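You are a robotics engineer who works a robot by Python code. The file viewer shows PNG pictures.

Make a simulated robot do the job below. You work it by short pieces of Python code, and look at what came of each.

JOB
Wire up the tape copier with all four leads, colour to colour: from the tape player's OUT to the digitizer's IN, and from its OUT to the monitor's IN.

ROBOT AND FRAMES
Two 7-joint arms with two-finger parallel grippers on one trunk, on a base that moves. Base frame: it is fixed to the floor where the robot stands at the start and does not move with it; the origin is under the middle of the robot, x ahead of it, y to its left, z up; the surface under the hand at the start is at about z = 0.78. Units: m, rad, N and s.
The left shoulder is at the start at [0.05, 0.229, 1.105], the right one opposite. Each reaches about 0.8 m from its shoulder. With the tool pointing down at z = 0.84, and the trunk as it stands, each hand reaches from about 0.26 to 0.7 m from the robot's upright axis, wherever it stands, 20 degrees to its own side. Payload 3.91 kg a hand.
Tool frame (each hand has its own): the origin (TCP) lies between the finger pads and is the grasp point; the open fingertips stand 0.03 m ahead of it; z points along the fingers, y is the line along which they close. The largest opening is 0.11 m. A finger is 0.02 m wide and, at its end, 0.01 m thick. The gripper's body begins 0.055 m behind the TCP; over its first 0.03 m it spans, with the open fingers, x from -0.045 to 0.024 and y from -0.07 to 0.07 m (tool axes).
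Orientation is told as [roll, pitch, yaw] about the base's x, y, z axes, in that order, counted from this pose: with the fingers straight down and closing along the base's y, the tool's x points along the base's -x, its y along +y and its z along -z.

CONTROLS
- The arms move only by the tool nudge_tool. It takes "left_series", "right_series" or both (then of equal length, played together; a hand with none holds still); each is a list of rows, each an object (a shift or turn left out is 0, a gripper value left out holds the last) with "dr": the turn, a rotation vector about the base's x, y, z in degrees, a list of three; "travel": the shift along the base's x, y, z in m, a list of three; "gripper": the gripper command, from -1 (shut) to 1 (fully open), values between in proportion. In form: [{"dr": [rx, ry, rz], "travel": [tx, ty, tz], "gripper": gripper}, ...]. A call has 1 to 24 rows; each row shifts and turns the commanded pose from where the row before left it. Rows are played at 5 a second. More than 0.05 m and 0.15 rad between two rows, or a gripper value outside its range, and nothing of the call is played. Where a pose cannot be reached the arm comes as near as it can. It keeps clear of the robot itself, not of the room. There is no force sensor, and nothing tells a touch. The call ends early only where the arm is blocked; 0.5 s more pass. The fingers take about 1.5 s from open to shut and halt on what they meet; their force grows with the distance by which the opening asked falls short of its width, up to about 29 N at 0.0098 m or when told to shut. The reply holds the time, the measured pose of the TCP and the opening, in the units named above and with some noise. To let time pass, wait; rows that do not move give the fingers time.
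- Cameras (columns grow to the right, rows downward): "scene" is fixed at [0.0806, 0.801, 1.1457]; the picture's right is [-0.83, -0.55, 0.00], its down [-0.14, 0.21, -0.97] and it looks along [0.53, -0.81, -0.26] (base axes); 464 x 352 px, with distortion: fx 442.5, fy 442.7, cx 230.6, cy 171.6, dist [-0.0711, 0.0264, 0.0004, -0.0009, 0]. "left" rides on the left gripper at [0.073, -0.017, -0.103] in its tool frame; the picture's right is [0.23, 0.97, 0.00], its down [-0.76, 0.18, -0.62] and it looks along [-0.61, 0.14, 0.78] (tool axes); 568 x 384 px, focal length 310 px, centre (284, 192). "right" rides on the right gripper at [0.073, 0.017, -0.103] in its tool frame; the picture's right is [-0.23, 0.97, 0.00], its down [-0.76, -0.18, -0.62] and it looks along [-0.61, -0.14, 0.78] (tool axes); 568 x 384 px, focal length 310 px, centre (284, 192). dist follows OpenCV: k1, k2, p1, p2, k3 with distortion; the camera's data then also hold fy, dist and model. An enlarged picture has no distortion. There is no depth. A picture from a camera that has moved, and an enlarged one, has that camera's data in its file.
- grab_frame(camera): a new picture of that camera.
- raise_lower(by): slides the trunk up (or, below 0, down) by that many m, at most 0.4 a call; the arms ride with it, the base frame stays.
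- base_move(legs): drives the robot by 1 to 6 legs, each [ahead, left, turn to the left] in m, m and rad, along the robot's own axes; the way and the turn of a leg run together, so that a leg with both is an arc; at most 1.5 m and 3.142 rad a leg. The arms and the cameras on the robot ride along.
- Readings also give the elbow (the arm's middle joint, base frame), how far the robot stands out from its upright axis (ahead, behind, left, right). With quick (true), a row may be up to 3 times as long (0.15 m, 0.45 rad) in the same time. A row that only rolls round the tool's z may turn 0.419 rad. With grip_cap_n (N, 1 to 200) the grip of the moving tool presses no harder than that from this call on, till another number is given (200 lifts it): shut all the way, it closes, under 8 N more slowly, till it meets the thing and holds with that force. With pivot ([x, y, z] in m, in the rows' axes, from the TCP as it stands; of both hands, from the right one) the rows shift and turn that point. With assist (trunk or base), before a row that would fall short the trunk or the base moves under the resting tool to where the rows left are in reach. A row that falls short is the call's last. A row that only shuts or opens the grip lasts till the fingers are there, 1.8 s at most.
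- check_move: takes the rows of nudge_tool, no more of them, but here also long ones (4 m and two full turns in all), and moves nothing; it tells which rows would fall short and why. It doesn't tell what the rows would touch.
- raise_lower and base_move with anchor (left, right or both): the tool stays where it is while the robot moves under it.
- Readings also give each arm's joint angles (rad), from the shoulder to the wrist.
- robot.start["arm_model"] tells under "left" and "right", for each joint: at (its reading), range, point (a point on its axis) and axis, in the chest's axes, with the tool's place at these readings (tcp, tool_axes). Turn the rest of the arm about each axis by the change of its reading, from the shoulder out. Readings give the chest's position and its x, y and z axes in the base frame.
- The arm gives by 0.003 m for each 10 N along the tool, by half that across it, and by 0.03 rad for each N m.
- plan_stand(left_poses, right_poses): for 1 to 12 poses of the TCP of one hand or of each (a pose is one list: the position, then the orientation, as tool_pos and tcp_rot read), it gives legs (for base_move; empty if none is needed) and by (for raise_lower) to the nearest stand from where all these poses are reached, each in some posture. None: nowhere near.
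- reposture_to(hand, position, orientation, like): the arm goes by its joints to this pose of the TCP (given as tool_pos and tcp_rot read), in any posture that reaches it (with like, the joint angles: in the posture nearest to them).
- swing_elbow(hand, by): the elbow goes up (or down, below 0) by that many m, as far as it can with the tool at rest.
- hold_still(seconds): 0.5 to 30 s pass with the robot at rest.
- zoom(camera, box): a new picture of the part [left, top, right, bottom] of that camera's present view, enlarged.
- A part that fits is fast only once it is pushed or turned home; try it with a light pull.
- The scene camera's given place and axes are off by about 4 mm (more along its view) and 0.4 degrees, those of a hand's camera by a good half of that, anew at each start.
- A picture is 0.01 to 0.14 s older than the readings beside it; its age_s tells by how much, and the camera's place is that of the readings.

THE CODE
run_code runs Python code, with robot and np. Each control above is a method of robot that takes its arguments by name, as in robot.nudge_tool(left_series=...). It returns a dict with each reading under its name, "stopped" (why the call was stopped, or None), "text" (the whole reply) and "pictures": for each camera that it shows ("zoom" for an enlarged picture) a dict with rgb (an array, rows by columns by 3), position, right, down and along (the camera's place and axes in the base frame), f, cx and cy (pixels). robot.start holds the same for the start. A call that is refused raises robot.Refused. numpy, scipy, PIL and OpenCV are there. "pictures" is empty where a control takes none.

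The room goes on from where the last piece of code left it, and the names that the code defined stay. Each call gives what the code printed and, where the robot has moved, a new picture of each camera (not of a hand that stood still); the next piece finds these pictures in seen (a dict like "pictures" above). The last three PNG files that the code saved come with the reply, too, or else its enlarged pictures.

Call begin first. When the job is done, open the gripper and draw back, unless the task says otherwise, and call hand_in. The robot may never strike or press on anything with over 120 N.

Request:
begin()

```text
The code runs in /workdir/runs/start0.
clock: 0.0
left_tool_pos: [0.315, 0.1607, 1.077]
left_tcp_rot: [-0.001, 0.0, 0.003]
left_width: 0.11
left_joint angles: [1.799, 0.808, -1.216, 2.185, -1.122, 1.887, -1.662]
left_elbow: [0.2689, 0.4422, 1.1624]
right_tool_pos: [0.409, -0.0771, 1.1505]
right_tcp_rot: [0.003, 0.001, -0.002]
right_width: 0.1098
right_joint angles: [1.901, 0.403, -1.234, 1.593, -1.223, 2.011, -1.819]
right_elbow: [0.3259, -0.3315, 1.2047]
trunk travel left (down, up): [-0.325, 0.178]
robot x, y, heading: [-0.0003, -0.0028, 0.001]
stands out: [0.454, 0.295, 0.507, 0.401]
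chest position: [0.0008, 0.0008, 1.1054]
chest axes: [[1.0, 0.0, 0.0], [0.0, 1.0, 0.0], [0.0, 0.0, 1.0]]
at 0 s; pictures: scene, right, left
```

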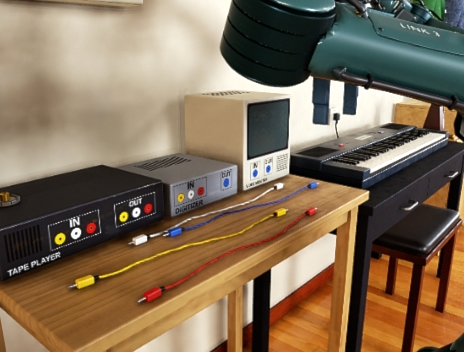

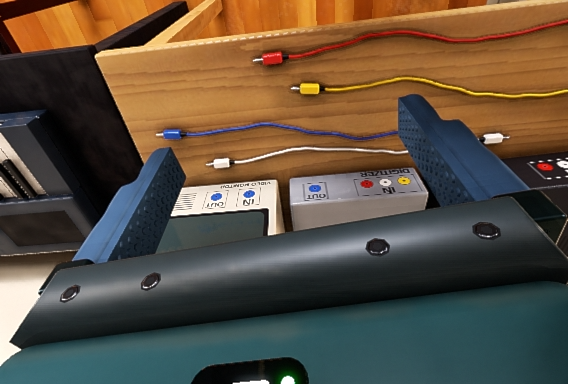

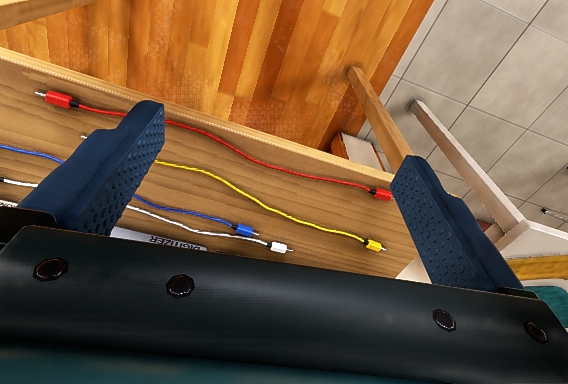

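```python
from PIL import Image
import cv2, json
print(robot.start.keys())
print(robot.start['arm_model'])
for k,p in robot.start['pictures'].items():
    print(k,{a:b for a,b in p.items() if a!='rgb'})
def save(p,name,s=1):
    im=Image.fromarray(np.asarray(p['rgb']).astype(np.uint8))
    if s!=1: im=im.resize((int(im.width*s),int(im.height*s)),Image.LANCZOS)
    im.save(name)
z1=robot.zoom(camera='scene',box=[0,170,200,320])
z2=robot.zoom(camera='scene',box=[150,130,330,265])
for z in (z1,z2):
    print({a:b for a,b in z['pictures']['zoom'].items() if a!='rgb'}, z['pictures']['zoom']['rgb'].shape)
```

```text
dict_keys(['stopped', 'text', 'clock', 'left_tool_pos', 'left_tcp_rot', 'left_width', 'left_joint angles', 'left_elbow', 'right_tool_pos', 'right_tcp_rot', 'right_width', 'right_joint angles', 'right_elbow', 'trunk travel left (down, up)', 'robot x, y, heading', 'stands out', 'chest position', 'chest axes', 'pictures', 'arm_model'])
{'left': {'at': [1.79978, 0.80809, -1.21684, 2.18585, -1.12294, 1.88618, -1.66103], 'range': [[-1.15192, 2.96706], [-0.40143, 2.56563], [-2.56563, 2.56563], [0.03491, 2.51327], [-2.86234, 2.86234], [-2.00713, 2.00713], [-3.00197, 3.00197]], 'point': [[0.05, 0.1646, 0.0], [0.05, 0.229, 0.0], [0.1126, 0.2962, 0.0146], [0.2702, 0.4402, 0.0585], [0.2962, 0.3536, 0.0965], [0.314, 0.1606, 0.16], [0.314, 0.1605, 0.105]], 'axis': [[0.0, -1.0, 0.0], [-0.2271, 0.0, 0.9739], [-0.6728, -0.723, -0.1569], [0.4571, -0.2395, -0.8566], [-0.0869, 0.9464, -0.311], [0.9958, 0.0915, 0.0002], [-0.0003, 0.0008, 1.0]], 'slides': [False, False, False, False, False, False, False], 'tcp': [0.314, 0.1604, -0.03], 'tool_axes': [[-1.0, -0.0014, -0.0003], [-0.0014, 1.0, -0.0008], [0.0003, -0.0008, -1.0]]}, 'right': {'at': [1.90101, 0.40282, -1.23342, 1.59279, -1.224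, 2.00992, -1.81881], 'range': [[-1.15192, 2.96706], [-0.40143, 2.56563], [-2.56563, 2.56563], [0.03491, 2.51327], [-2.86234, 2.86234], [-2.00713, 2.00713], [-3.00197, 3.00197]], 'point': [[0.05, -0.1646, 0.0], [0.05, -0.229, 0.0], [0.1309, -0.2655, 0.0277], [0.3246, -0.3332, 0.1011], [0.3636, -0.2565, 0.1482], [0.4092, -0.0777, 0.2352], [0.4092, -0.0776, 0.1802]], 'axis': [[0.0, -1.0, 0.0], [0.3242, 0.0, -0.946], [0.8703, -0.392, 0.2982], [-0.4287, -0.3045, 0.8506], [0.2235, 0.8765, 0.4264], [-0.969, 0.2472, -0.0003], [0.0006, 0.0012, -1.0]], 'slides': [False, False, False, False, False, False, False], 'tcp': [0.4093, -0.0775, 0.0452], 'tool_axes': [[-1.0, 0.0017, -0.0006], [0.0017, 1.0, 0.0012], [0.0006, 0.0012, -1.0]]}}
scene {'position': array([0.0806, 0.801 , 1.1457]), 'right': array([-0.8333, -0.5528,  0.    ]), 'down': array([-0.1424,  0.2146, -0.9663]), 'along': array([ 0.5342, -0.8052, -0.2576]), 'f': 442.5, 'cx': 230.6, 'cy': 171.6, 'fy': 442.7, 'dist': array([-0.0711,  0.0264,  0.0004, -0.0009,  0.    ]), 'model': 'radial', 'age_s': 0.059}
right {'position': array([ 0.3368, -0.06  ,  1.2542]), 'right': array([ 2.280e-01,  9.736e-01, -1.000e-04]), 'down': array([ 0.761 , -0.1782,  0.6238]), 'along': array([ 0.6074, -0.1423, -0.7816]), 'f': 310.1, 'cx': 284.0, 'cy': 192.0, 'age_s': 0.05}
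left {'position': array([0.2418, 0.1435, 1.1767]), 'right': array([-2.286e-01,  9.735e-01, -3.000e-04]), 'down': array([0.7617, 0.179 , 0.6227]), 'along': array([ 0.6062,  0.1422, -0.7825]), 'f': 310.1, 'cx': 284.0, 'cy': 192.0, 'age_s': 0.052}
{'position': array([0.0806, 0.801 , 1.1457]), 'right': array([-0.8333, -0.5528,  0.    ]), 'down': array([-0.1424,  0.2146, -0.9663]), 'along': array([ 0.5342, -0.8052, -0.2576]), 'f': 1000.0, 'cx': 533.1, 'cy': 7.5, 'age_s': 0.059} (354, 464, 3)
{'position': array([0.0806, 0.801 , 1.1457]), 'right': array([-0.8333, -0.5528,  0.    ]), 'down': array([-0.1424,  0.2146, -0.9663]), 'along': array([ 0.5342, -0.8052, -0.2576]), 'f': 1133.5, 'cx': 207.3, 'cy': 110.3, 'age_s': 0.059} (354, 464, 3)
at 0 s; pictures: 002_zoom.png, 003_zoom.png
```

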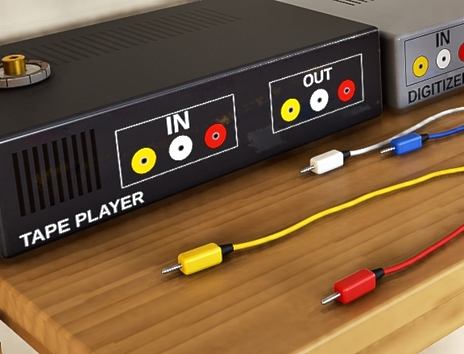

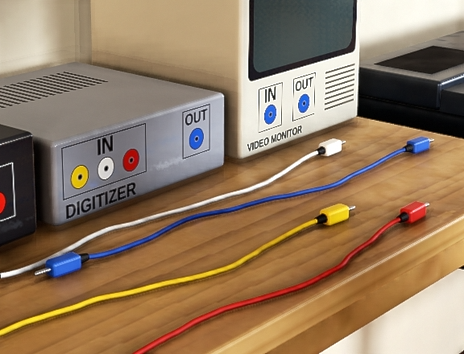

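```python
from scipy.spatial.transform import Rotation as Rot
np.set_printoptions(precision=4,suppress=True,linewidth=150)
def ray(p,u,v):
    if 'dist' in p and p.get('dist') is not None:
        K=np.array([[p['f'],0,p['cx']],[0,p.get('fy',p['f']),p['cy']],[0,0,1.]])
        x,y=cv2.undistortPoints(np.array([[[u,v]]],float),K,np.array(p['dist'],float))[0,0]
    else:
        x=(u-p['cx'])/p['f'];y=(v-p['cy'])/p['f']
    d=np.array(p['along'])+x*np.array(p['right'])+y*np.array(p['down'])
    return np.array(p['position'],float),d/np.linalg.norm(d)
def onz(p,u,v,z):
    o,d=ray(p,u,v);return o+d*(z-o[2])/d[2]
def onx(p,u,v,x):
    o,d=ray(p,u,v);return o+d*(x-o[0])/d[0]
def tri(*obs):
    A=np.zeros((3,3));b=np.zeros(3);rs=[]
    for p,u,v in obs:
        o,d=ray(p,u,v);M=np.eye(3)-np.outer(d,d);A+=M;b+=M@o;rs.append((o,M))
    X=np.linalg.solve(A,b)
    return X,np.array([np.linalg.norm(M@(X-o)) for o,M in rs])
def proj(p,X):
    d=np.array(X)-np.array(p['position']);z=d@p['along']
    return np.array([p['cx']+p['f']*(d@p['right'])/z,p['cy']+p['f']*(d@p['down'])/z])
S=robot.start['pictures']
Z1=z1['pictures']['zoom'];Z2=z2['pictures']['zoom']
R_,L_=S['right'],S['left']
print('dig Y',tri((Z2,79,177),(R_,404,181)))
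print('dig W',tri((Z2,106,168),(R_,386,182)))
print('dig R',tri((Z2,131,160),(R_,367,184)))
print('dig B',tri((Z2,197,138),(R_,315,189)))
print('mon IN',tri((Z2,270,114),(R_,248,194)))
print('mon OUT',tri((Z2,304,103),(R_,216,197)))
print('tape R',tri((Z1,347,91),(R_,545,166)))
print('red R',tri((Z2,414,212),(R_,272,59),(L_,58,99)))
print('yel R',tri((Z2,336,214),(R_,310,89)))
print('blue R',tri((Z2,418,146),(R_,172,134)))
print('white R',tri((Z2,331,147),(R_,221,163)))
print('white L',tri((Z1,327,162),(R_,493,138),(L_,279,247)))
print('blue L',tri((Z1,408,145),(L_,244,230)))
print('yel L',tri((Z1,200,259),(L_,374,245)))
print('red L',tri((Z1,355,286),(L_,383,194)))
```

```text
dig Y (array([0.6971, 0.07  , 0.8282]), array([0.0048, 0.0048]))
dig W (array([0.691 , 0.0394, 0.8296]), array([0.0047, 0.0047]))
dig R (array([0.6876, 0.0072, 0.8295]), array([0.0044, 0.0044]))
dig B (array([ 0.6753, -0.0822,  0.8316]), array([0.0035, 0.0035]))
mon IN (array([ 0.6601, -0.1987,  0.8318]), array([0.0043, 0.0043]))
mon OUT (array([ 0.6514, -0.2553,  0.8334]), array([0.0033, 0.0033]))
tape R (array([0.6495, 0.2394, 0.8776]), array([0.0152, 0.0152]))
red R (array([ 0.4572, -0.1041,  0.7934]), array([0.001 , 0.0016, 0.0017]))
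yel R (array([ 0.5122, -0.0602,  0.7941]), array([0.0014, 0.0014]))
blue R (array([ 0.5344, -0.295 ,  0.7951]), array([0.002, 0.002]))
white R (array([ 0.6073, -0.236 ,  0.796 ]), array([0.003, 0.003]))
white L (array([0.67  , 0.2308, 0.7899]), array([0.0045, 0.0064, 0.0036]))
blue L (array([0.6378, 0.1645, 0.7937]), array([0.0004, 0.0004]))
yel L (array([0.624 , 0.4028, 0.7933]), array([0.0016, 0.0016]))
red L (array([0.509 , 0.3684, 0.7928]), array([0.0016, 0.0016]))
at 0 s; pictures: none, as the robot has not moved
```

```python
R0=np.diag([-1.,1,-1])
def rpy2R(r): return Rot.from_euler('xyz',r).as_matrix()@R0
def R2rpy(R): return Rot.from_matrix(R@R0.T).as_euler('xyz')
def ori(pitch=0,yaw=0,roll=0): return rpy2R(np.radians([roll,pitch,yaw]))
ST=dict(robot.start)
def upd(r):
    global ST
    for k,v in r.items():
        if k!='pictures': ST[k]=v
    if r.get('stopped'): print('STOPPED:',r['stopped'])
    return r
def pose(h): return np.array(ST[h+'_tool_pos'],float),rpy2R(ST[h+'_tcp_rot'])
def mkrows(p0,Ra,p1,Rb,step=0.04,astep=0.13,n=None,g=None):
    dp=np.array(p1)-p0;rv=Rot.from_matrix(Rb@Ra.T).as_rotvec()
    if n is None: n=max(1,int(np.ceil(np.linalg.norm(dp)/step)),int(np.ceil(np.linalg.norm(rv)/astep)))
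    rows=[{'travel':(dp/n).tolist(),'dr':np.degrees(rv/n).tolist()} for i in range(n)]
    if g is not None:
        for r in rows: r['gripper']=g
    return rows
def play(h,rows,**kw):
    r=None
    for i in range(0,len(rows),24):
        r=upd(robot.nudge_tool(**{h+'_series':rows[i:i+24]},**kw))
        if r.get('stopped'): break
    return r
def show(h):
    print(h,'pos',np.array(ST[h+'_tool_pos']),'rpy',np.degrees(ST[h+'_tcp_rot']).round(1),'w',ST[h+'_width'],'q',np.array(ST[h+'_joint angles']),'elbow',ST[h+'_elbow'],'t',ST['clock'])
def move(h,p=None,R=None,g=None,step=0.04,astep=0.13,v=True,**kw):
    p0,Ra=pose(h)
    if p is None:p=p0
    if R is None:R=Ra
    r=play(h,mkrows(p0,Ra,p,R,step,astep,g=g),**kw)
    if v: show(h)
    return r
def check(h,*poses):
    p0,Ra=pose(h);rows=[]
    for p,R in poses:
        rows+=mkrows(p0,Ra,p,R,n=1);p0=np.array(p);Ra=R
    r=robot.check_move(**{h+'_series':rows});print(r['text']);return r
def grab(c): return robot.grab_frame(camera=c)['pictures'][c]
def zoom(c,box): return robot.zoom(camera=c,box=[int(b) for b in box])['pictures']['zoom']
check('left',([0.48,0.26,0.98],ori(-30,-8)))
check('right',([0.48,-0.12,1.0],ori(-30,-8)))
```

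```text
every row is in reach
every row is in reach
at 0 s; pictures: scene
```

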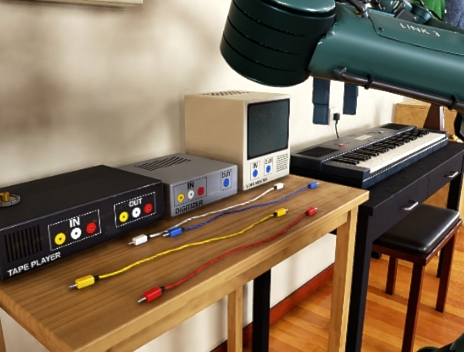

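```python
move('left',[0.50,0.26,0.96],ori(-30,-8))
move('right',[0.48,-0.12,0.96],ori(-30,-8))
```

```text
left pos [0.4988 0.261  0.9612] rpy [  0.2 -29.9  -8.3] w 0.11 q [ 1.487  1.105 -1.398  2.023 -1.932  1.304 -2.339] elbow [0.2087, 0.4998, 1.0968] t 1.9
right pos [ 0.4782 -0.1193  0.9608] rpy [  0.  -30.2  -7.8] w 0.1098 q [ 1.77   0.63  -1.728  2.028 -1.972  1.452 -1.566] elbow [0.3068, -0.396, 1.1549] t 3.6
at 4 s; pictures: scene, right, left
```

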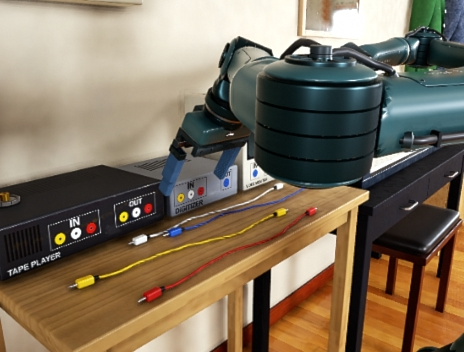

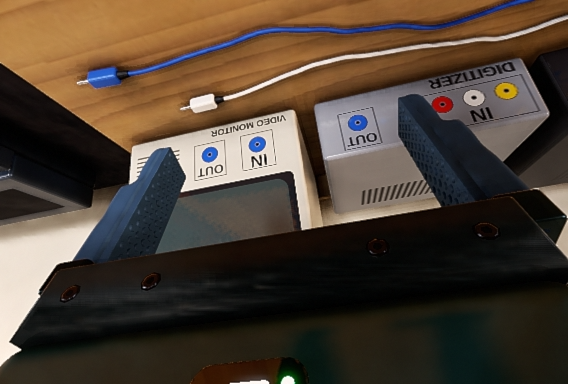

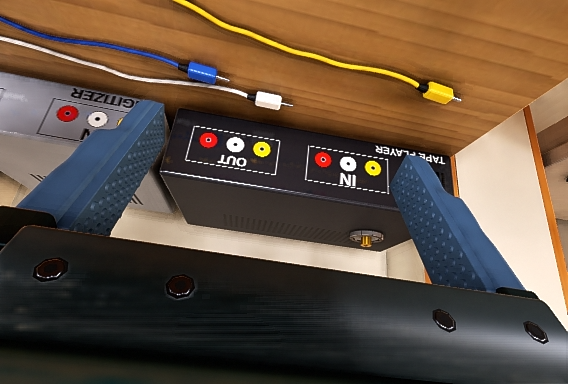

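```python
V0={k:seen[k] for k in seen}
for i in range(4):
    r=robot.grab_frame(camera='left');p=r['pictures']['left']
    print(p['position'],p['along'],p['right'],r.get('left_tool_pos'),r.get('left_tcp_rot'))
print(r['text'])
a=zoom('left',[180,50,310,170]);b=zoom('right',[400,60,540,150]);c=zoom('right',[70,50,230,130])
print(a['rgb'].shape,a['f'],b['rgb'].shape,b['f'],a['position'],a['along'])
```

```text
[0.3816 0.2574 1.0132] [ 0.9276  0.0109 -0.3736] [-0.0565  0.9921 -0.1116] None None
[0.3816 0.2574 1.0132] [ 0.9276  0.0109 -0.3736] [-0.0565  0.9921 -0.1116] None None
[0.3816 0.2574 1.0132] [ 0.9276  0.0109 -0.3736] [-0.0565  0.9921 -0.1116] None None
[0.3816 0.2574 1.0132] [ 0.9276  0.0109 -0.3736] [-0.0565  0.9921 -0.1116] None None
taken
(384, 568, 3) 992.2 (384, 568, 3) 1257.9 [0.3816 0.2574 1.0132] [ 0.9276  0.0109 -0.3736]
at 4 s; pictures: 014_zoom.png, 015_zoom.png, 016_zoom.png
```

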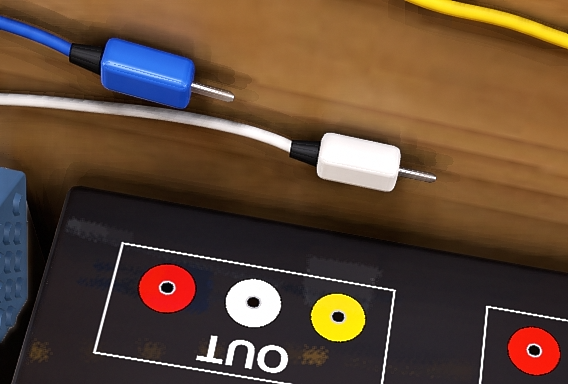

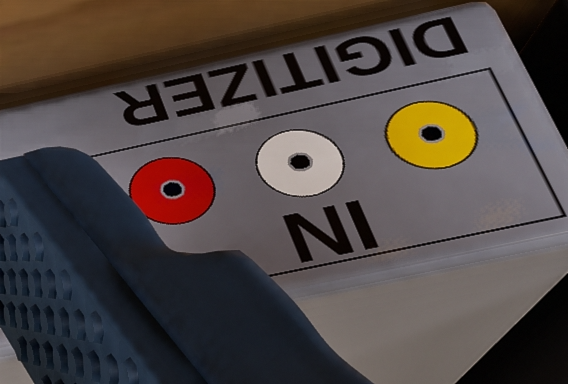

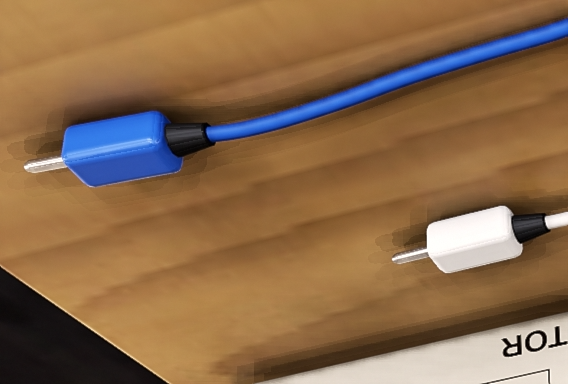

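```python
from scipy import ndimage as ndi
L0,Rr0=V0['left'],V0['right']
SK={}
SK['tR']=tri((Z1,347,91),(L0,208,140))[0]
SK['tW']=tri((Z1,319,100),(L0,235,144))[0]
SK['tY']=tri((Z1,290,110),(L0,262,149))[0]
SK['iR']=tri((Z1,215,136),(L0,323,159))[0]
SK['iW']=tri((Z1,181,148),(L0,348,164))[0]
SK['iY']=tri((Z1,143,161),(L0,373,168))[0]
SK['dY']=tri((Z2,79,177),(Rr0,506,91))[0]
SK['dW']=tri((Z2,106,168),(Rr0,474,98),(L0,98,120))[0]
SK['dR']=tri((Z2,131,160),(Rr0,442,104),(L0,67,114))[0]
SK['dB']=tri((Z2,197,138),(Rr0,357,123))[0]
SK['mI']=tri((Z2,270,114),(Rr0,257,145))[0]
SK['mO']=tri((Z2,304,103),(Rr0,209,155))[0]
for k in SK: print(k,SK[k])
def zoom_at(c,p,X,mag=6):
    u,v=proj(p,X);w=568/mag;h=384/mag
    if not(15<u<553 and 15<v<369): return None
    l=int(np.clip(u-w/2,0,568-w-1));t=int(np.clip(v-h/2,0,384-h-1))
    return zoom(c,[l,t,l+int(round(w)),t+int(round(h))])
def find_hole(z,X,tol=0.010):
    rgb=z['rgb'].astype(float);g=cv2.GaussianBlur(rgb.max(2),(0,0),1.0)
    u,v=proj(z,X);dist=(np.array(X)-z['position'])@z['along'];s=z['f']/dist
    best=None
    for th in (45,60,75,90):
        lab,n=ndi.label(g<th)
        for i,sl in enumerate(ndi.find_objects(lab)):
            m=lab[sl]==i+1;A=m.sum()/s**2*1e6
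            if not 7<A<32: continue
            yy,xx=np.nonzero(m);cx=xx.mean()+sl[1].start;cy=yy.mean()+sl[0].start
            ev=np.linalg.eigvalsh(np.cov(xx,yy))
            if ev[1]>3.5*ev[0] or m.sum()<0.9*4*np.pi*np.sqrt(ev[0]*ev[1]): continue
            d=np.hypot(cx-u,cy-v)/s
            if d>tol: continue
            an=np.linspace(0,2*np.pi,24,endpoint=False)
            ring=ndi.map_coordinates(g,[cy+0.005*s*np.sin(an),cx+0.005*s*np.cos(an)],order=1)
            if ring.min()<th+15: continue
            if best is None or d<best[0]-0.001: best=(d,cx,cy,A,np.median(ring))
    if best is None: return None
    d,cx,cy,A,rm=best
    r=int(0.0045*s);x0=int(cx)-r;y0=int(cy)-r
    if x0<0 or y0<0 or x0+2*r>=g.shape[1] or y0+2*r>=g.shape[0]: return None
    sub=g[y0:y0+2*r+1,x0:x0+2*r+1];th=(sub.min()+min(rm,150))/2
    lab,n=ndi.label(sub<th);m=ndi.binary_fill_holes(lab==lab[r,r])
    if lab[r,r]==0: return None
    yy,xx=np.nonzero(m)
    return xx.mean()+x0+0.5,yy.mean()+y0+0.5,m.sum()/s**2*1e6
OBS=[];VIEW=[0]
def collect(h,keys=None,tol=0.012,v=True):
    p=grab(h);VIEW[0]+=1;out={};tiles=[]
    for k in (keys or SK):
        z=zoom_at(h,p,SK[k])
        if z is None: continue
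        f=find_hole(z,SK[k],tol)
        if f is None: continue
        cam={a:z[a] for a in ('position','right','down','along','f','cx','cy')}
        OBS.append(dict(h=h,view=VIEW[0],k=k,cam=cam,u=f[0],v=f[1],A=f[2]))
        out[k]=(np.array(f[:2])-proj(z,SK[k])).round(1).tolist()+[round(f[2],1)]
    if v: print(h,VIEW[0],out)
    return p
collect('left');collect('right')
```

```text
tR [0.7104 0.1633 0.8286]
tW [0.7138 0.1955 0.8283]
tY [0.7162 0.2285 0.8288]
iR [0.7229 0.3048 0.8284]
iW [0.7252 0.3368 0.8291]
iY [0.7284 0.3695 0.8288]
dY [0.7001 0.0691 0.8267]
dW [0.695  0.0376 0.8273]
dR [0.6903 0.0054 0.8272]
dB [ 0.6776 -0.0844  0.8287]
mI [ 0.6618 -0.1987  0.83  ]
mO [ 0.6526 -0.2566  0.8307]
left 1 {'tR': [2.8, -12.1, np.float64(12.9)], 'tW': [2.6, -11.8, np.float64(13.4)], 'tY': [0.1, -13.3, np.float64(12.9)], 'iR': [2.3, -11.1, np.float64(12.4)], 'iW': [3.1, -12.6, np.float64(12.5)], 'iY': [1.6, -12.2, np.float64(12.6)], 'dW': [-0.9, -7.4, np.float64(15.6)], 'dR': [0.8, -4.5, np.float64(15.2)]}
right 2 {'dY': [-2.9, -26.4, np.float64(14.7)], 'dW': [-6.3, -25.0, np.float64(15.2)], 'dR': [-2.8, -23.1, np.float64(14.5)], 'dB': [-2.5, -25.7, np.float64(12.3)], 'mI': [-6.9, -25.8, np.float64(11.0)], 'mO': [-4.8, -24.1, np.float64(10.7)]}
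at 4 s; pictures: 031_zoom.png, 032_zoom.png, 033_zoom.png
```

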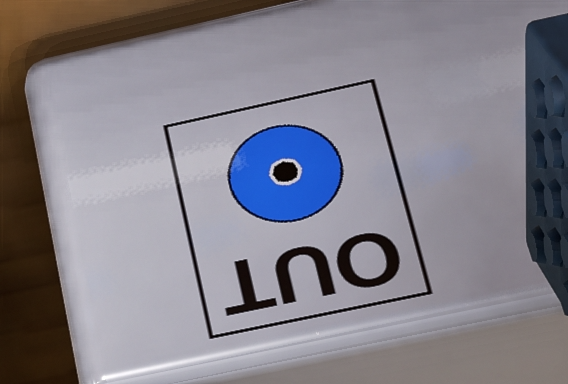

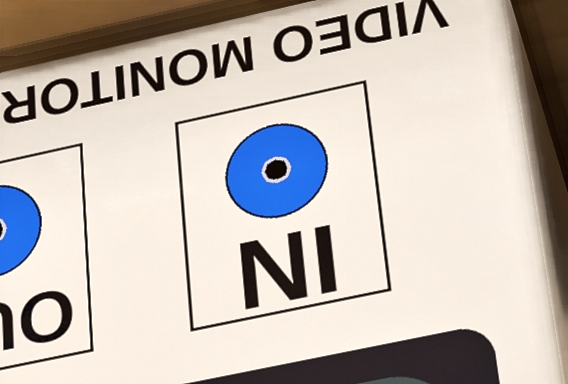

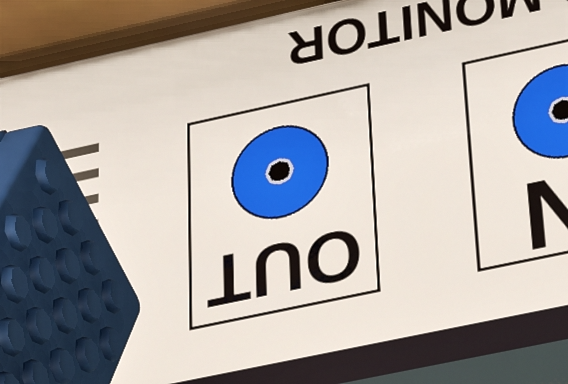

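```python
for p,R in [([0.56,0.28,0.90],ori(-30,-8)),([0.56,0.30,0.92],ori(-20,-30)),([0.58,0.20,0.92],ori(-25,15)),([0.60,0.20,0.93],ori(-12,-10)),([0.55,0.16,0.90],ori(-38,-20)),([0.56,0.20,0.93],ori(-30,-8,15)),([0.56,0.22,0.93],ori(-30,-8,-15))]:
    move('left',p,R);collect('left')
move('left',[0.45,0.32,0.98],ori(-30,-8));collect('left')
```

```text
left pos [0.5632 0.2814 0.8979] rpy [  0.1 -29.9  -8.1] w 0.11 q [ 1.374  0.997 -1.445  1.731 -1.995  1.122 -2.478] elbow [0.2341, 0.4814, 1.0704] t 4.7
left 3 {'tR': [3.7, -6.7, np.float64(14.6)], 'tW': [4.1, -6.2, np.float64(14.4)], 'tY': [2.1, -8.3, np.float64(14.3)], 'iR': [7.4, -5.5, np.float64(13.5)], 'iW': [9.4, -7.7, np.float64(13.6)], 'iY': [8.5, -7.0, np.float64(13.6)], 'dY': [-6.0, -0.5, np.float64(16.8)]}
left pos [0.5599 0.2979 0.9165] rpy [  0.3 -21.7 -27.2] w 0.11 q [ 1.62   0.988 -1.681  1.576 -1.595  1.129 -3.016] elbow [0.2329, 0.4769, 1.1128] t 6.0
left 4 {'tR': [4.1, -4.2, np.float64(11.9)], 'tW': [3.1, -4.3, np.float64(12.1)], 'tY': [0.6, -5.5, np.float64(12.4)], 'iR': [3.6, -4.3, np.float64(13.1)], 'iW': [5.3, -6.4, np.float64(13.3)]}
left pos [0.5785 0.2014 0.9181] rpy [ -0.2 -25.1  15.6] w 0.11 q [ 1.656  0.667 -1.742  1.602 -1.929  1.302 -1.864] elbow [0.3024, 0.4054, 1.1246] t 7.7
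left 5 {'tR': [20.6, -19.2, np.float64(13.3)], 'tW': [20.5, -18.2, np.float64(12.9)], 'tY': [15.3, -20.3, np.float64(11.8)], 'iR': [15.7, -15.9, np.float64(10.2)], 'iW': [14.6, -17.1, np.float64(9.8)], 'iY': [13.7, -16.5, np.float64(9.3)], 'dY': [24.4, -15.2, np.float64(17.4)]}
left pos [0.6027 0.1994 0.932 ] rpy [ -0.2 -11.8 -10.5] w 0.11 q [ 1.646  0.578 -1.662  1.271 -1.595  1.361 -2.625] elbow [0.3185, 0.3828, 1.1245] t 8.9
left 6 {'tR': [12.6, -8.8, np.float64(11.2)], 'tW': [12.9, -9.7, np.float64(11.0)], 'tY': [8.4, -11.0, np.float64(10.8)], 'iY': [9.8, -10.6, np.float64(10.4)], 'dR': [10.4, 2.5, np.float64(12.4)]}
left pos [0.5472 0.1586 0.897 ] rpy [  0.2 -38.1 -19.7] w 0.11 q [ 1.529  0.836 -1.712  1.876 -2.168  0.948 -2.229] elbow [0.2708, 0.4474, 1.0947] t 10.3
left 7 {'tR': [26.8, -10.5, np.float64(14.7)], 'tW': [29.0, -10.4, np.float64(14.7)], 'tY': [24.6, -14.2, np.float64(12.6)], 'iR': [34.1, -12.2, np.float64(15.4)], 'iW': [36.0, -15.9, np.float64(15.9)], 'dY': [21.7, -1.1, np.float64(15.6)], 'dW': [19.0, -1.2, np.float64(15.5)], 'dR': [19.8, 1.9, np.float64(15.4)], 'dB': [18.0, -1.0, np.float64(13.3)]}
left pos [0.56   0.2029 0.9311] rpy [ 14.7 -30.   -7.8] w 0.11 q [ 1.677  0.705 -1.758  1.765 -2.093  1.367 -2.061] elbow [0.2981, 0.4145, 1.1293] t 11.5
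left 8 {'tR': [-0.9, -16.1, np.float64(14.1)], 'tW': [1.8, -15.7, np.float64(13.8)], 'tY': [-0.8, -16.7, np.float64(13.3)], 'iR': [5.4, -14.2, np.float64(11.8)], 'iW': [5.8, -15.7, np.float64(11.4)], 'iY': [6.2, -15.1, np.float64(11.3)], 'dY': [-8.1, -10.8, np.float64(17.2)], 'dW': [-14.2, -10.2, np.float64(17.8)]}
left pos [0.5601 0.2192 0.9304] rpy [-14.7 -30.1  -8.4] w 0.11 q [ 1.559  0.958 -1.6    1.716 -1.672  0.96  -2.571] elbow [0.2442, 0.4713, 1.103] t 12.9
left 9 {'tR': [20.6, -14.5, np.float64(12.8)], 'tW': [21.3, -14.6, np.float64(13.1)], 'tY': [19.0, -16.9, np.float64(13.2)], 'iY': [25.0, -16.0, np.float64(14.4)], 'dY': [14.5, -10.1, np.float64(13.7)], 'dR': [14.6, -5.7, np.float64(13.1)], 'dB': [16.6, -6.9, np.float64(12.0)]}
left pos [0.4481 0.3223 0.9784] rpy [ -0.3 -30.   -7.9] w 0.11 q [ 1.688  1.384 -1.56   2.15  -1.796  1.239 -2.473] elbow [0.1268, 0.5287, 1.1162] t 14.2
left 10 {'tR': [6.4, -9.8, np.float64(12.8)], 'tW': [5.9, -9.8, np.float64(12.9)], 'tY': [3.5, -11.0, np.float64(12.9)], 'iR': [5.0, -9.4, np.float64(12.3)], 'iW': [6.1, -10.8, np.float64(12.5)], 'iY': [4.3, -10.5, np.float64(12.7)], 'dY': [1.1, -1.5, np.float64(22.5)], 'dW': [4.2, -5.2, np.float64(16.1)], 'dR': [6.2, -2.7, np.float64(15.5)]}
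at 14 s; pictures: scene, left, 115_zoom.png, 116_zoom.png, 117_zoom.png
```

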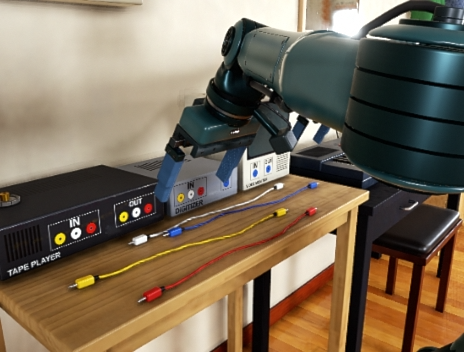

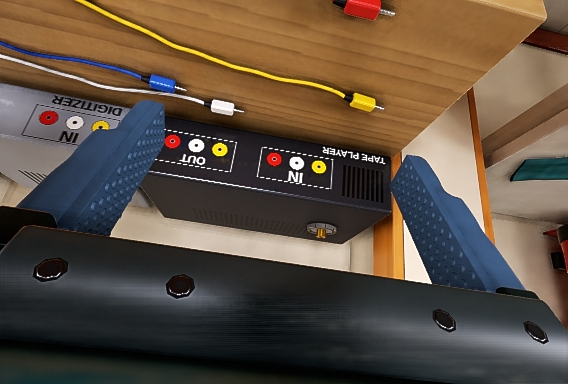

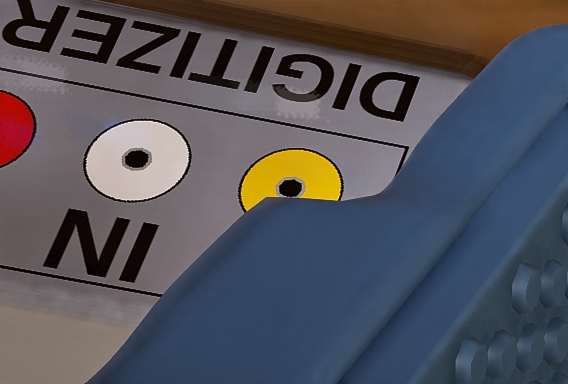

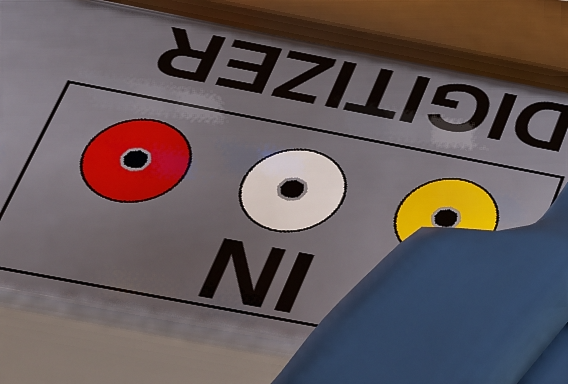

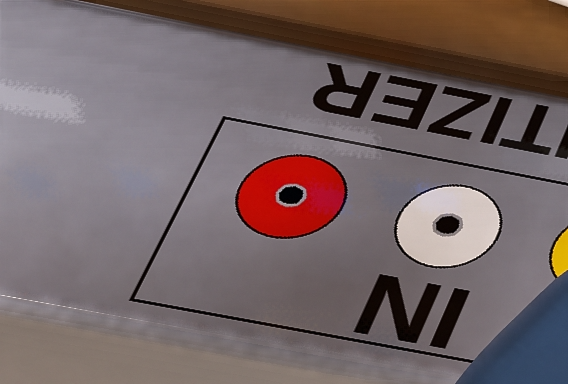

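```python
for p,R in [([0.53,-0.15,0.90],ori(-30,-8)),([0.52,-0.10,0.92],ori(-20,-30)),([0.53,-0.10,0.92],ori(-25,20)),([0.56,-0.02,0.93],ori(-12,-5)),([0.55,0.02,0.90],ori(-38,10)),([0.53,-0.05,0.93],ori(-30,-8,15)),([0.52,-0.10,0.93],ori(-30,-8,-15))]:
    move('right',p,R);collect('right')
move('right',[0.43,-0.15,0.98],ori(-30,0));collect('right')
```

```text
right pos [ 0.5308 -0.1482  0.8977] rpy [ -0.6 -30.3  -8. ] w 0.1098 q [ 1.634  0.648 -1.785  1.843 -2.105  1.3   -1.686] elbow [0.3092, -0.4005, 1.1179] t 15.3
right 11 {'dR': [-5.6, -39.6, np.float64(16.1)], 'mI': [-11.5, -41.5, np.float64(12.3)], 'mO': [-8.0, -39.8, np.float64(11.3)]}
right pos [ 0.5198 -0.1     0.919 ] rpy [  0.1 -19.8 -30. ] w 0.1098 q [ 1.644  0.435 -1.684  1.649 -1.852  1.539 -1.393] elbow [0.341, -0.3423, 1.1222] t 16.6
right 12 {'dR': [-24.1, -46.6, np.float64(16.4)], 'mI': [-10.6, -40.8, np.float64(9.7)], 'mO': [-3.5, -37.9, np.float64(8.7)]}
right pos [ 0.5295 -0.1026  0.9224] rpy [  0.1 -25.3  19.8] w 0.1098 q [ 1.627  0.623 -1.677  1.773 -1.874  1.19  -2.267] elbow [0.3126, -0.394, 1.1207] t 18.3
right 13 {'dY': [10.9, -29.6, np.float64(10.9)], 'dW': [8.1, -29.7, np.float64(11.7)], 'dR': [11.3, -27.8, np.float64(11.6)], 'dB': [15.1, -32.6, np.float64(11.1)], 'mI': [17.0, -37.7, np.float64(12.4)], 'mO': [25.1, -36.4, np.float64(13.2)]}
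right pos [ 0.5606 -0.021   0.9319] rpy [ -0.2 -11.5  -5.2] w 0.1098 q [ 1.641  0.19  -1.637  1.25  -1.676  1.463 -1.984] elbow [0.358, -0.2682, 1.1258] t 19.6
right 14 {'dW': [-2.5, -36.2, np.float64(12.0)], 'dR': [3.9, -33.3, np.float64(11.5)], 'dB': [11.5, -34.5, np.float64(10.0)]}
right pos [0.5504 0.0203 0.8974] rpy [  0.1 -38.5  10.4] w 0.1098 q [ 1.628  0.232 -1.819  1.613 -2.206  1.148 -1.724] elbow [0.3552, -0.2813, 1.1169] t 21.0
right 15 {'tY': [-20.0, -34.7, np.float64(12.0)], 'iR': [-27.8, -30.0, np.float64(11.5)], 'dY': [13.6, -33.3, np.float64(14.0)], 'dW': [12.0, -34.4, np.float64(14.8)], 'dR': [17.0, -33.0, np.float64(14.2)], 'dB': [30.7, -33.5, np.float64(33.0)]}
right pos [ 0.5277 -0.0467  0.9292] rpy [ 14.8 -29.9  -7.8] w 0.1098 q [ 1.649  0.513 -1.709  1.81  -2.032  1.143 -1.646] elbow [0.3278, -0.3637, 1.1213] t 22.1
right 16 {'tR': [-28.2, -40.1, np.float64(11.6)], 'tW': [-30.1, -39.1, np.float64(12.1)], 'tY': [-41.9, -36.0, np.float64(12.0)], 'dY': [-4.6, -43.4, np.float64(12.9)], 'dW': [-6.7, -42.0, np.float64(13.4)], 'dR': [-2.4, -40.8, np.float64(12.9)], 'dB': [-0.5, -44.4, np.float64(12.0)], 'mO': [4.3, -44.8, np.float64(12.1)]}
right pos [ 0.5207 -0.102   0.9312] rpy [-15.  -30.2  -8.1] w 0.1098 q [ 1.756  0.358 -1.836  1.709 -1.962  1.585 -1.56 ] elbow [0.3426, -0.3182, 1.1499] t 23.6
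right 17 {'dR': [0.1, -33.6, np.float64(16.4)], 'dB': [3.3, -33.7, np.float64(13.3)], 'mI': [0.3, -31.1, np.float64(10.8)], 'mO': [4.5, -27.7, np.float64(10.0)]}
right pos [ 0.4318 -0.1516  0.9831] rpy [  0.1 -30.1   0.1] w 0.1098 q [ 1.854  0.822 -1.707  2.244 -1.899  1.433 -1.684] elbow [0.2666, -0.4436, 1.1632] t 24.6
right 18 {'tR': [-17.5, -30.2, np.float64(12.2)], 'dY': [4.1, -30.2, np.float64(13.4)], 'dW': [1.5, -29.5, np.float64(14.2)], 'dB': [4.0, -30.8, np.float64(11.7)], 'mI': [-0.8, -31.9, np.float64(11.1)], 'mO': [-0.6, -30.3, np.float64(10.7)]}
at 25 s; pictures: scene, right, 184_zoom.png, 185_zoom.png, 186_zoom.png
```

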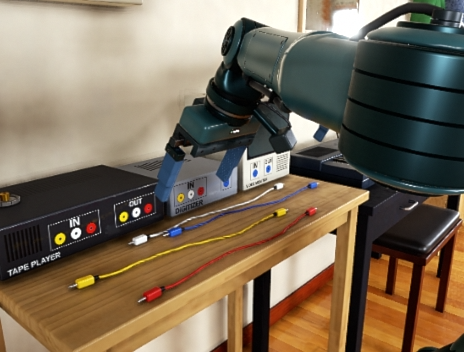

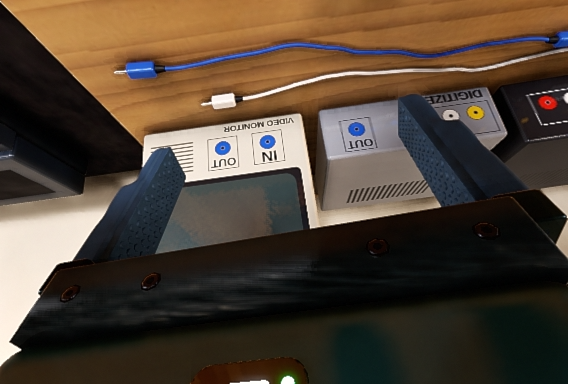

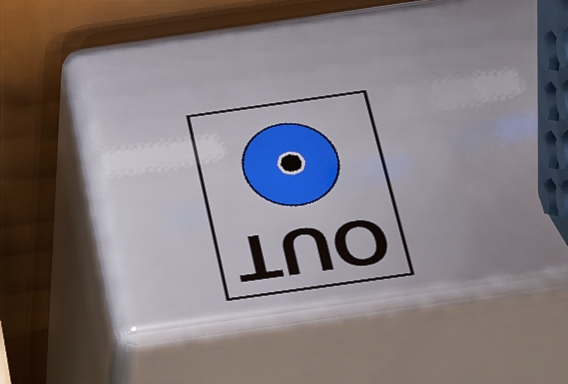

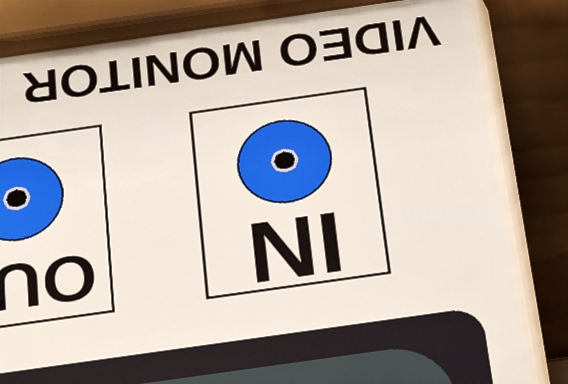

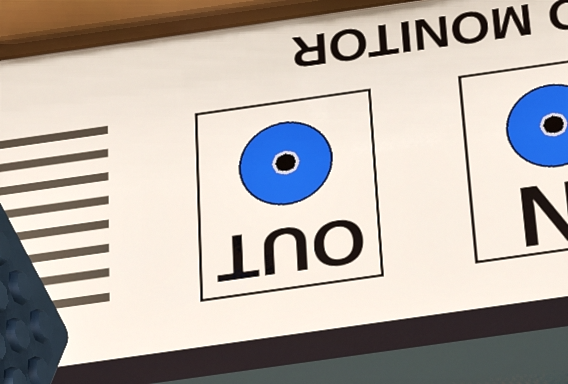

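```python
from scipy.optimize import least_squares
def camR(c):
    M=np.array([c['right'],c['down'],c['along']],float).T
    U,_,Vt=np.linalg.svd(M);return U@Vt
def BA(obs,sp=0.0005,sr=0.0015,spx=1.0,v=True):
    keys=sorted({o['k'] for o in obs});views=sorted({o['view'] for o in obs})
    ki={k:i for i,k in enumerate(keys)};vi={k:i for i,k in enumerate(views)}
    nk=len(keys)
    x0=np.concatenate([np.array([SK[k] for k in keys]).ravel(),np.zeros(12+6*len(views))])
    P=np.array([o['cam']['position'] for o in obs]);RR=np.array([camR(o['cam']) for o in obs])
    F=np.array([o['cam']['f'] for o in obs]);C=np.array([[o['cam']['cx'],o['cam']['cy']] for o in obs]);UV=np.array([[o['u'],o['v']] for o in obs])
    K=np.array([ki[o['k']] for o in obs]);Vv=np.array([vi[o['view']] for o in obs]);H=np.array([o['h']=='right' for o in obs]).astype(int)
    def res(x,raw=False):
        X=x[:3*nk].reshape(-1,3);m=x[3*nk:3*nk+12].reshape(2,6);w=x[3*nk+12:].reshape(-1,6)
        d=np.einsum('nji,nj->ni',RR,X[K]-P)-m[H,:3]-w[Vv,:3]
        d=Rot.from_rotvec(m[H,3:]+w[Vv,3:]).inv().apply(d)
        e=C+F[:,None]*d[:,:2]/d[:,2:]-UV
        if raw: return e
        return np.concatenate([e.ravel()/spx,(m/np.array([.003]*3+[.005]*3)).ravel(),(w/np.array([sp]*3+[sr]*3)).ravel()])
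    s=least_squares(res,x0,loss='soft_l1',f_scale=2,x_scale=1e-3)
    x=s.x;e=res(x,True);cov=np.linalg.inv(s.jac.T@s.jac);sd=np.sqrt(np.diag(cov))
    X={k:x[3*i:3*i+3] for k,i in ki.items()};m=x[3*nk:3*nk+12].reshape(2,6);w=x[3*nk+12:].reshape(-1,6)
    if v:
        for k,i in ki.items(): print(k,X[k],sd[3*i:3*i+3])
        print('mount',m,sd[3*nk:3*nk+12]);print('view noise',w.std(0),'px rms',e.std(0),np.abs(e).max())
    return X,m,w,e
obs=[o for o in OBS if o['A']<19]
X,m,w,e=BA(obs)
print(w)
for a,b in (('tR','iY'),('dB','dY'),('mO','mI')):
    d=X[b]-X[a];print(a,b,np.degrees(np.arctan2(-d[0],d[1])),np.linalg.norm(d),d[2])
```

```text
dB [ 0.6755 -0.0814  0.8235] [0.0009 0.0008 0.001 ]
dR [0.6867 0.0085 0.8235] [0.0008 0.0007 0.0009]
dW [0.6906 0.0401 0.8235] [0.0008 0.0008 0.0009]
dY [0.6946 0.0718 0.8235] [0.0008 0.0008 0.0009]
iR [0.72   0.3028 0.8233] [0.0009 0.0009 0.001 ]
iW [0.7228 0.3347 0.8233] [0.001  0.0009 0.0011]
iY [0.7256 0.3665 0.8234] [0.0011 0.001  0.0011]
mI [ 0.6607 -0.198   0.8236] [0.0011 0.0009 0.0011]
mO [ 0.6532 -0.2572  0.8237] [0.0013 0.001  0.0012]
tR [0.7068 0.1635 0.8234] [0.0008 0.0008 0.0009]
tW [0.7098 0.1953 0.8233] [0.0008 0.0008 0.001 ]
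tY [0.7128 0.2271 0.8233] [0.0008 0.0009 0.001 ]
mount [[-0.0015 -0.0047  0.0045  0.0001 -0.0018  0.0033]
 [ 0.     -0.0002 -0.0037 -0.0015  0.0022  0.0005]] [0.0009 0.0011 0.0008 0.0022 0.002  0.0019 0.0008 0.0011 0.0008 0.0021 0.0021 0.0019]
view noise [0.0003 0.0003 0.0004 0.0009 0.0007 0.0007] px rms [0.22   0.1251] 1.2090336560822834
[[ 0.0004  0.0001 -0.     -0.0004  0.0016 -0.0007]
 [ 0.0003 -0.0006  0.0003  0.0013  0.0005 -0.0009]
 [-0.     -0.0004  0.0001  0.001  -0.     -0.0004]
 [-0.     -0.0003 -0.      0.0008 -0.0002 -0.0001]
 [ 0.0001  0.0007 -0.0009 -0.0013 -0.0002 -0.0001]
 [ 0.0001 -0.0003  0.0003  0.0005  0.0003  0.0013]
 [-0.0005 -0.0002 -0.0003  0.0007 -0.0017  0.001 ]
 [ 0.0002 -0.      0.0013 -0.0004  0.0006  0.0005]
 [ 0.0001  0.0002 -0.0001 -0.0003 -0.0003 -0.0005]
 [-0.0003  0.0001  0.0002 -0.0006 -0.0002 -0.0007]
 [ 0.0006 -0.      0.0006 -0.0002  0.0009  0.0001]
 [ 0.      0.0003 -0.0005 -0.0008  0.0003  0.0003]
 [-0.0001 -0.0001 -0.0002  0.0004 -0.0005  0.0002]
 [-0.0001 -0.0004  0.0001  0.001  -0.0003 -0.0003]
 [-0.0004  0.     -0.      0.     -0.0006 -0.0006]
 [ 0.0002  0.0006  0.0002 -0.0019  0.0003  0.0018]
 [ 0.0001 -0.0002 -0.0002  0.0009  0.0002  0.0004]
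 [-0.0004  0.0004 -0.0003 -0.0011 -0.0006 -0.0009]]
tR iY -5.297296411466949 0.20389369308083932 2.3367489832670785e-05
dB dY -7.104245802199567 0.15439465803081004 2.6440206735700578e-05
mO mI -7.147943504934676 0.0596586410280031 -6.954921526769464e-05
at 25 s; pictures: none, as the robot has not moved
```

```python
SK.update({k:np.array(v) for k,v in X.items()})
MOUNT={'left':m[0].copy(),'right':m[1].copy()}
YAW={'t':-5.3,'i':-5.3,'d':-7.1,'m':-7.15}
def cor(p,h):
    q=dict(p);Rc=camR(p);mm=MOUNT[h]
    q['position']=np.array(p['position'])+Rc@mm[:3]
    R2=Rc@Rot.from_rotvec(mm[3:]).as_matrix()
    q['right'],q['down'],q['along']=R2[:,0],R2[:,1],R2[:,2]
    return q
def cgrab(h): return cor(grab(h),h)
def czoom(h,box): return cor(zoom(h,box),h)
def czoom_at(h,X,mag=6,p=None):
    p=p or cgrab(h);z=zoom_at(h,p,X,mag)
    return None if z is None else cor(z,h)
def ortho(p,xr=(0.38,0.78),yr=(-0.42,0.52),z=0.786,s=1100,grid=0.05):
    xs=np.arange(xr[1],xr[0],-1/s);ys=np.arange(yr[1],yr[0],-1/s)
    XX,YY=np.meshgrid(xs,ys,indexing='ij');D=np.stack([XX,YY,np.full_like(XX,z)],-1)-p['position']
    zz=D@p['along'];a=D@p['right']/zz;b=D@p['down']/zz
    if p.get('dist') is not None:
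        r2=a*a+b*b;k=1+p['dist'][0]*r2+p['dist'][1]*r2*r2;a=a*k;b=b*k
    u=p['cx']+p['f']*a-0.5;v=p['cy']+p['f']*b-0.5;u[zz<0.02]=-10
    im=cv2.remap(np.ascontiguousarray(p['rgb']).astype(np.uint8),u.astype(np.float32),v.astype(np.float32),cv2.INTER_CUBIC)
    if grid:
        ov=im.copy()
        for x in np.arange(np.ceil(xr[0]/grid)*grid,xr[1],grid):
            r=int(round((xr[1]-x)*s));cv2.line(ov,(0,r),(im.shape[1],r),(0,255,255),1);cv2.putText(im,'%.2f'%x,(2,r-2),0,0.4,(0,255,0),1);cv2.putText(ov,'%.2f'%x,(2,r-2),0,0.4,(0,255,0),1)
        for y in np.arange(np.ceil(yr[0]/grid)*grid,yr[1],grid):
            c=int(round((yr[1]-y)*s));cv2.line(ov,(c,0),(c,im.shape[0]),(0,255,255),1);cv2.putText(im,'%.2f'%y,(c+2,12),0,0.4,(0,255,0),1);cv2.putText(ov,'%.2f'%y,(c+2,12),0,0.4,(0,255,0),1)
        im=cv2.addWeighted(im,0.7,ov,0.3,0)
    return im
def out(im,name): Image.fromarray(im).save(name)
move('left',[0.50,0.24,1.02],ori(-8,0));move('right',[0.47,-0.14,1.02],ori(-8,0))
pl,pr=cgrab('left'),cgrab('right')
out(np.vstack([ortho(pl),ortho(pr)]),'map.png')
```

```text
left pos [0.5006 0.2369 1.0205] rpy [ 0.5 -8.   0.3] w 0.11 q [ 1.829  0.836 -1.587  1.679 -1.489  1.639 -2.293] elbow [0.2661, 0.4459, 1.1587] t 25.8
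right pos [ 0.4705 -0.1406  1.0179] rpy [ 0.2 -7.7 -0.1] w 0.1098 q [ 1.873  0.653 -1.639  1.768 -1.431  1.574 -2.028] elbow [0.2988, -0.4018, 1.1832] t 26.9
at 27 s; pictures: scene, right, left, map.png
```

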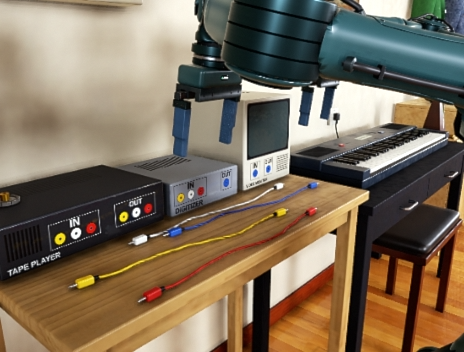

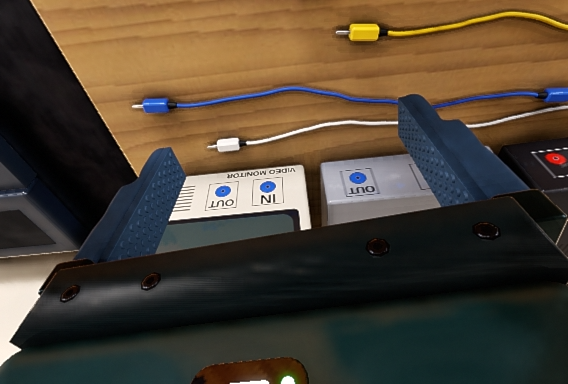

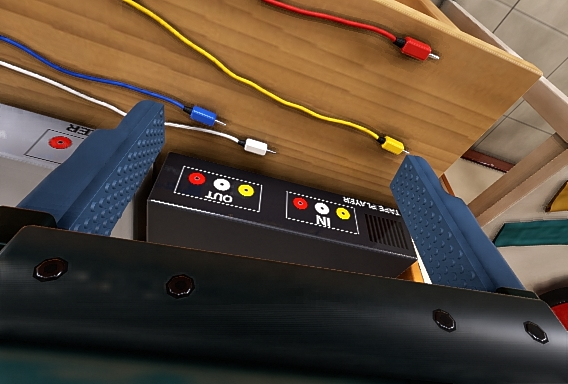

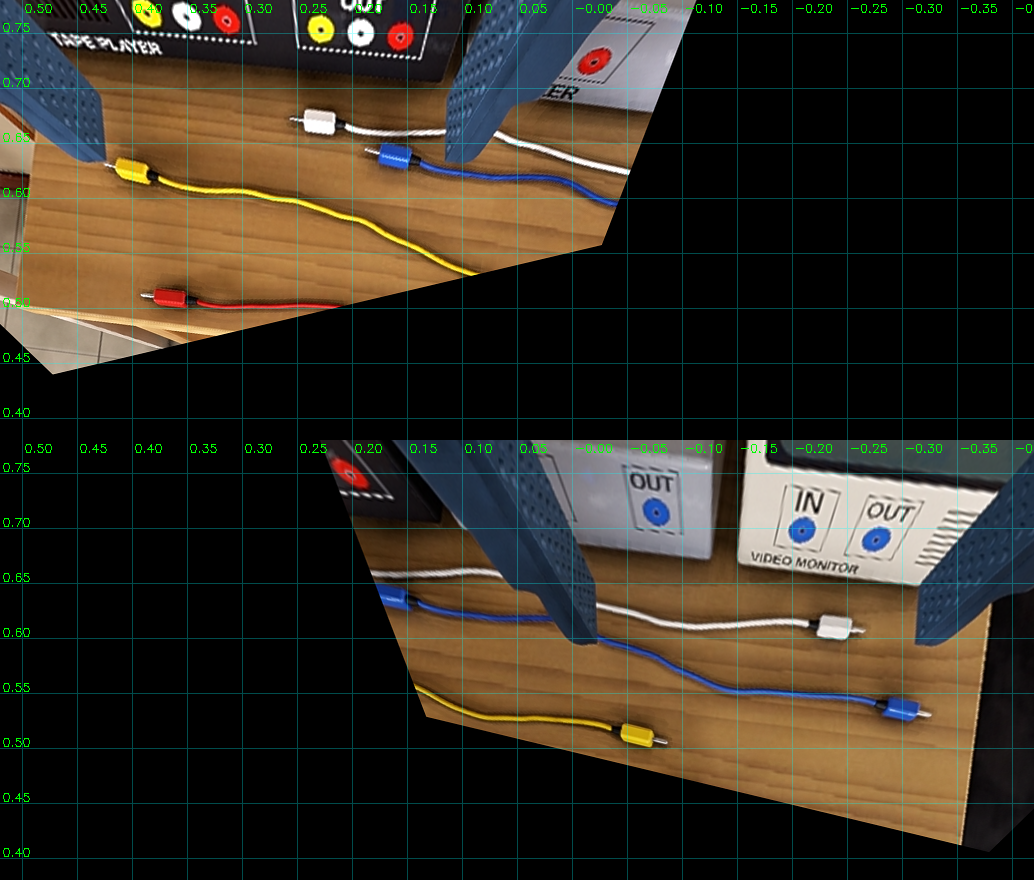

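```python
a2=czoom_at('left',[0.655,0.195,0.79],4,pl);c2=czoom_at('right',[0.57,-0.27,0.79],3.5,pr);d2=czoom_at('right',[0.512,-0.06,0.79],6,pr)
```

```text
at 27 s; pictures: 193_zoom.png, 194_zoom.png, 195_zoom.png
```

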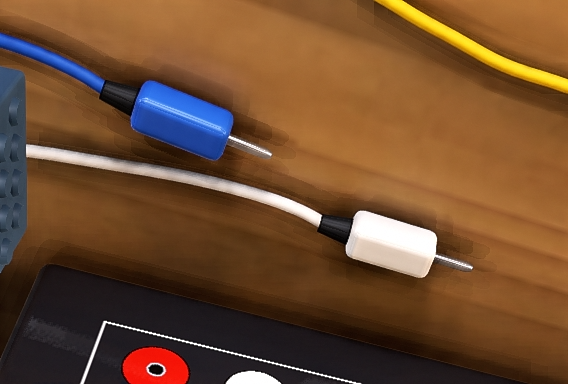

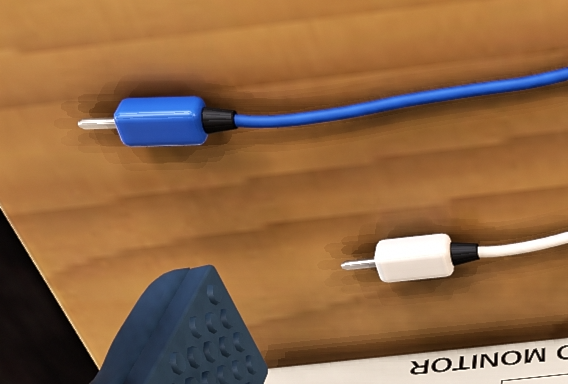

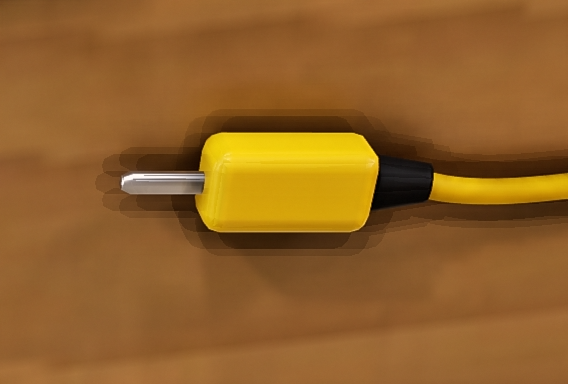

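```python
ac=cor(a,'left');cc=cor(c,'right');Sl=cor(S['left'],'left');Sr=cor(S['right'],'right')
print('blueL tip',tri((ac,234,98),(a2,272,155)),'tail',tri((ac,71,54),(a2,103,91)))
print('whiteL tip',tri((ac,436,178),(a2,473,268)),'tail',tri((ac,291,149),(a2,320,223)))
print('blueR tip',tri((cc,24,168),(c2,78,125)),'tail',tri((cc,211,134),(c2,235,120)))
print('whiteR tip',tri((cc,392,260),(c2,341,266)),'tail',tri((cc,547,223),(c2,478,251)))
for z in (0.7845,0.786,0.788):
    P=[onz(d2,u,v,z) for u,v in ((121,184),(202,183),(376,183),(433,187))]
    print(z,P[0],P[3],[np.linalg.norm(P[i+1]-P[i]).round(4) for i in range(3)])
s=d2['f']/((P[1]-d2['position'])@d2['along']);print('px/mm',s/1000,'pin',23/s,'body diag',100/s,'cable',26/s, ray(d2,284,183)[1])
# device tops
def onface(p,u,v,k):
    n=np.array([np.cos(np.radians(YAW[k[0]])),np.sin(np.radians(YAW[k[0]])),0]);o,d=ray(p,u,v)
    return o+d*((SK[k]-o)@n)/(d@n)
print('tape top',onface(pl,150,201,'tR'),'bottom',onface(pl,168,152,'tR'))
print('dig top',onface(pr,326,206,'dB'),'bottom',onface(pr,322,163,'dB'))
print('mon bottom',onface(pr,303,165,'mI'))
```

```text
Traceback (most recent call last):
  File "code12", line 2, in <module>
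    ac=cor(a,'left');cc=cor(c,'right');Sl=cor(S['left'],'left');Sr=cor(S['right'],'right')
  File "code10", line 6, in cor
    q=dict(p);Rc=camR(p);mm=MOUNT[h]
ValueError: dictionary update sequence element #0 has length 1; 2 is required
at 27 s; pictures: none, as the robot has not moved
```

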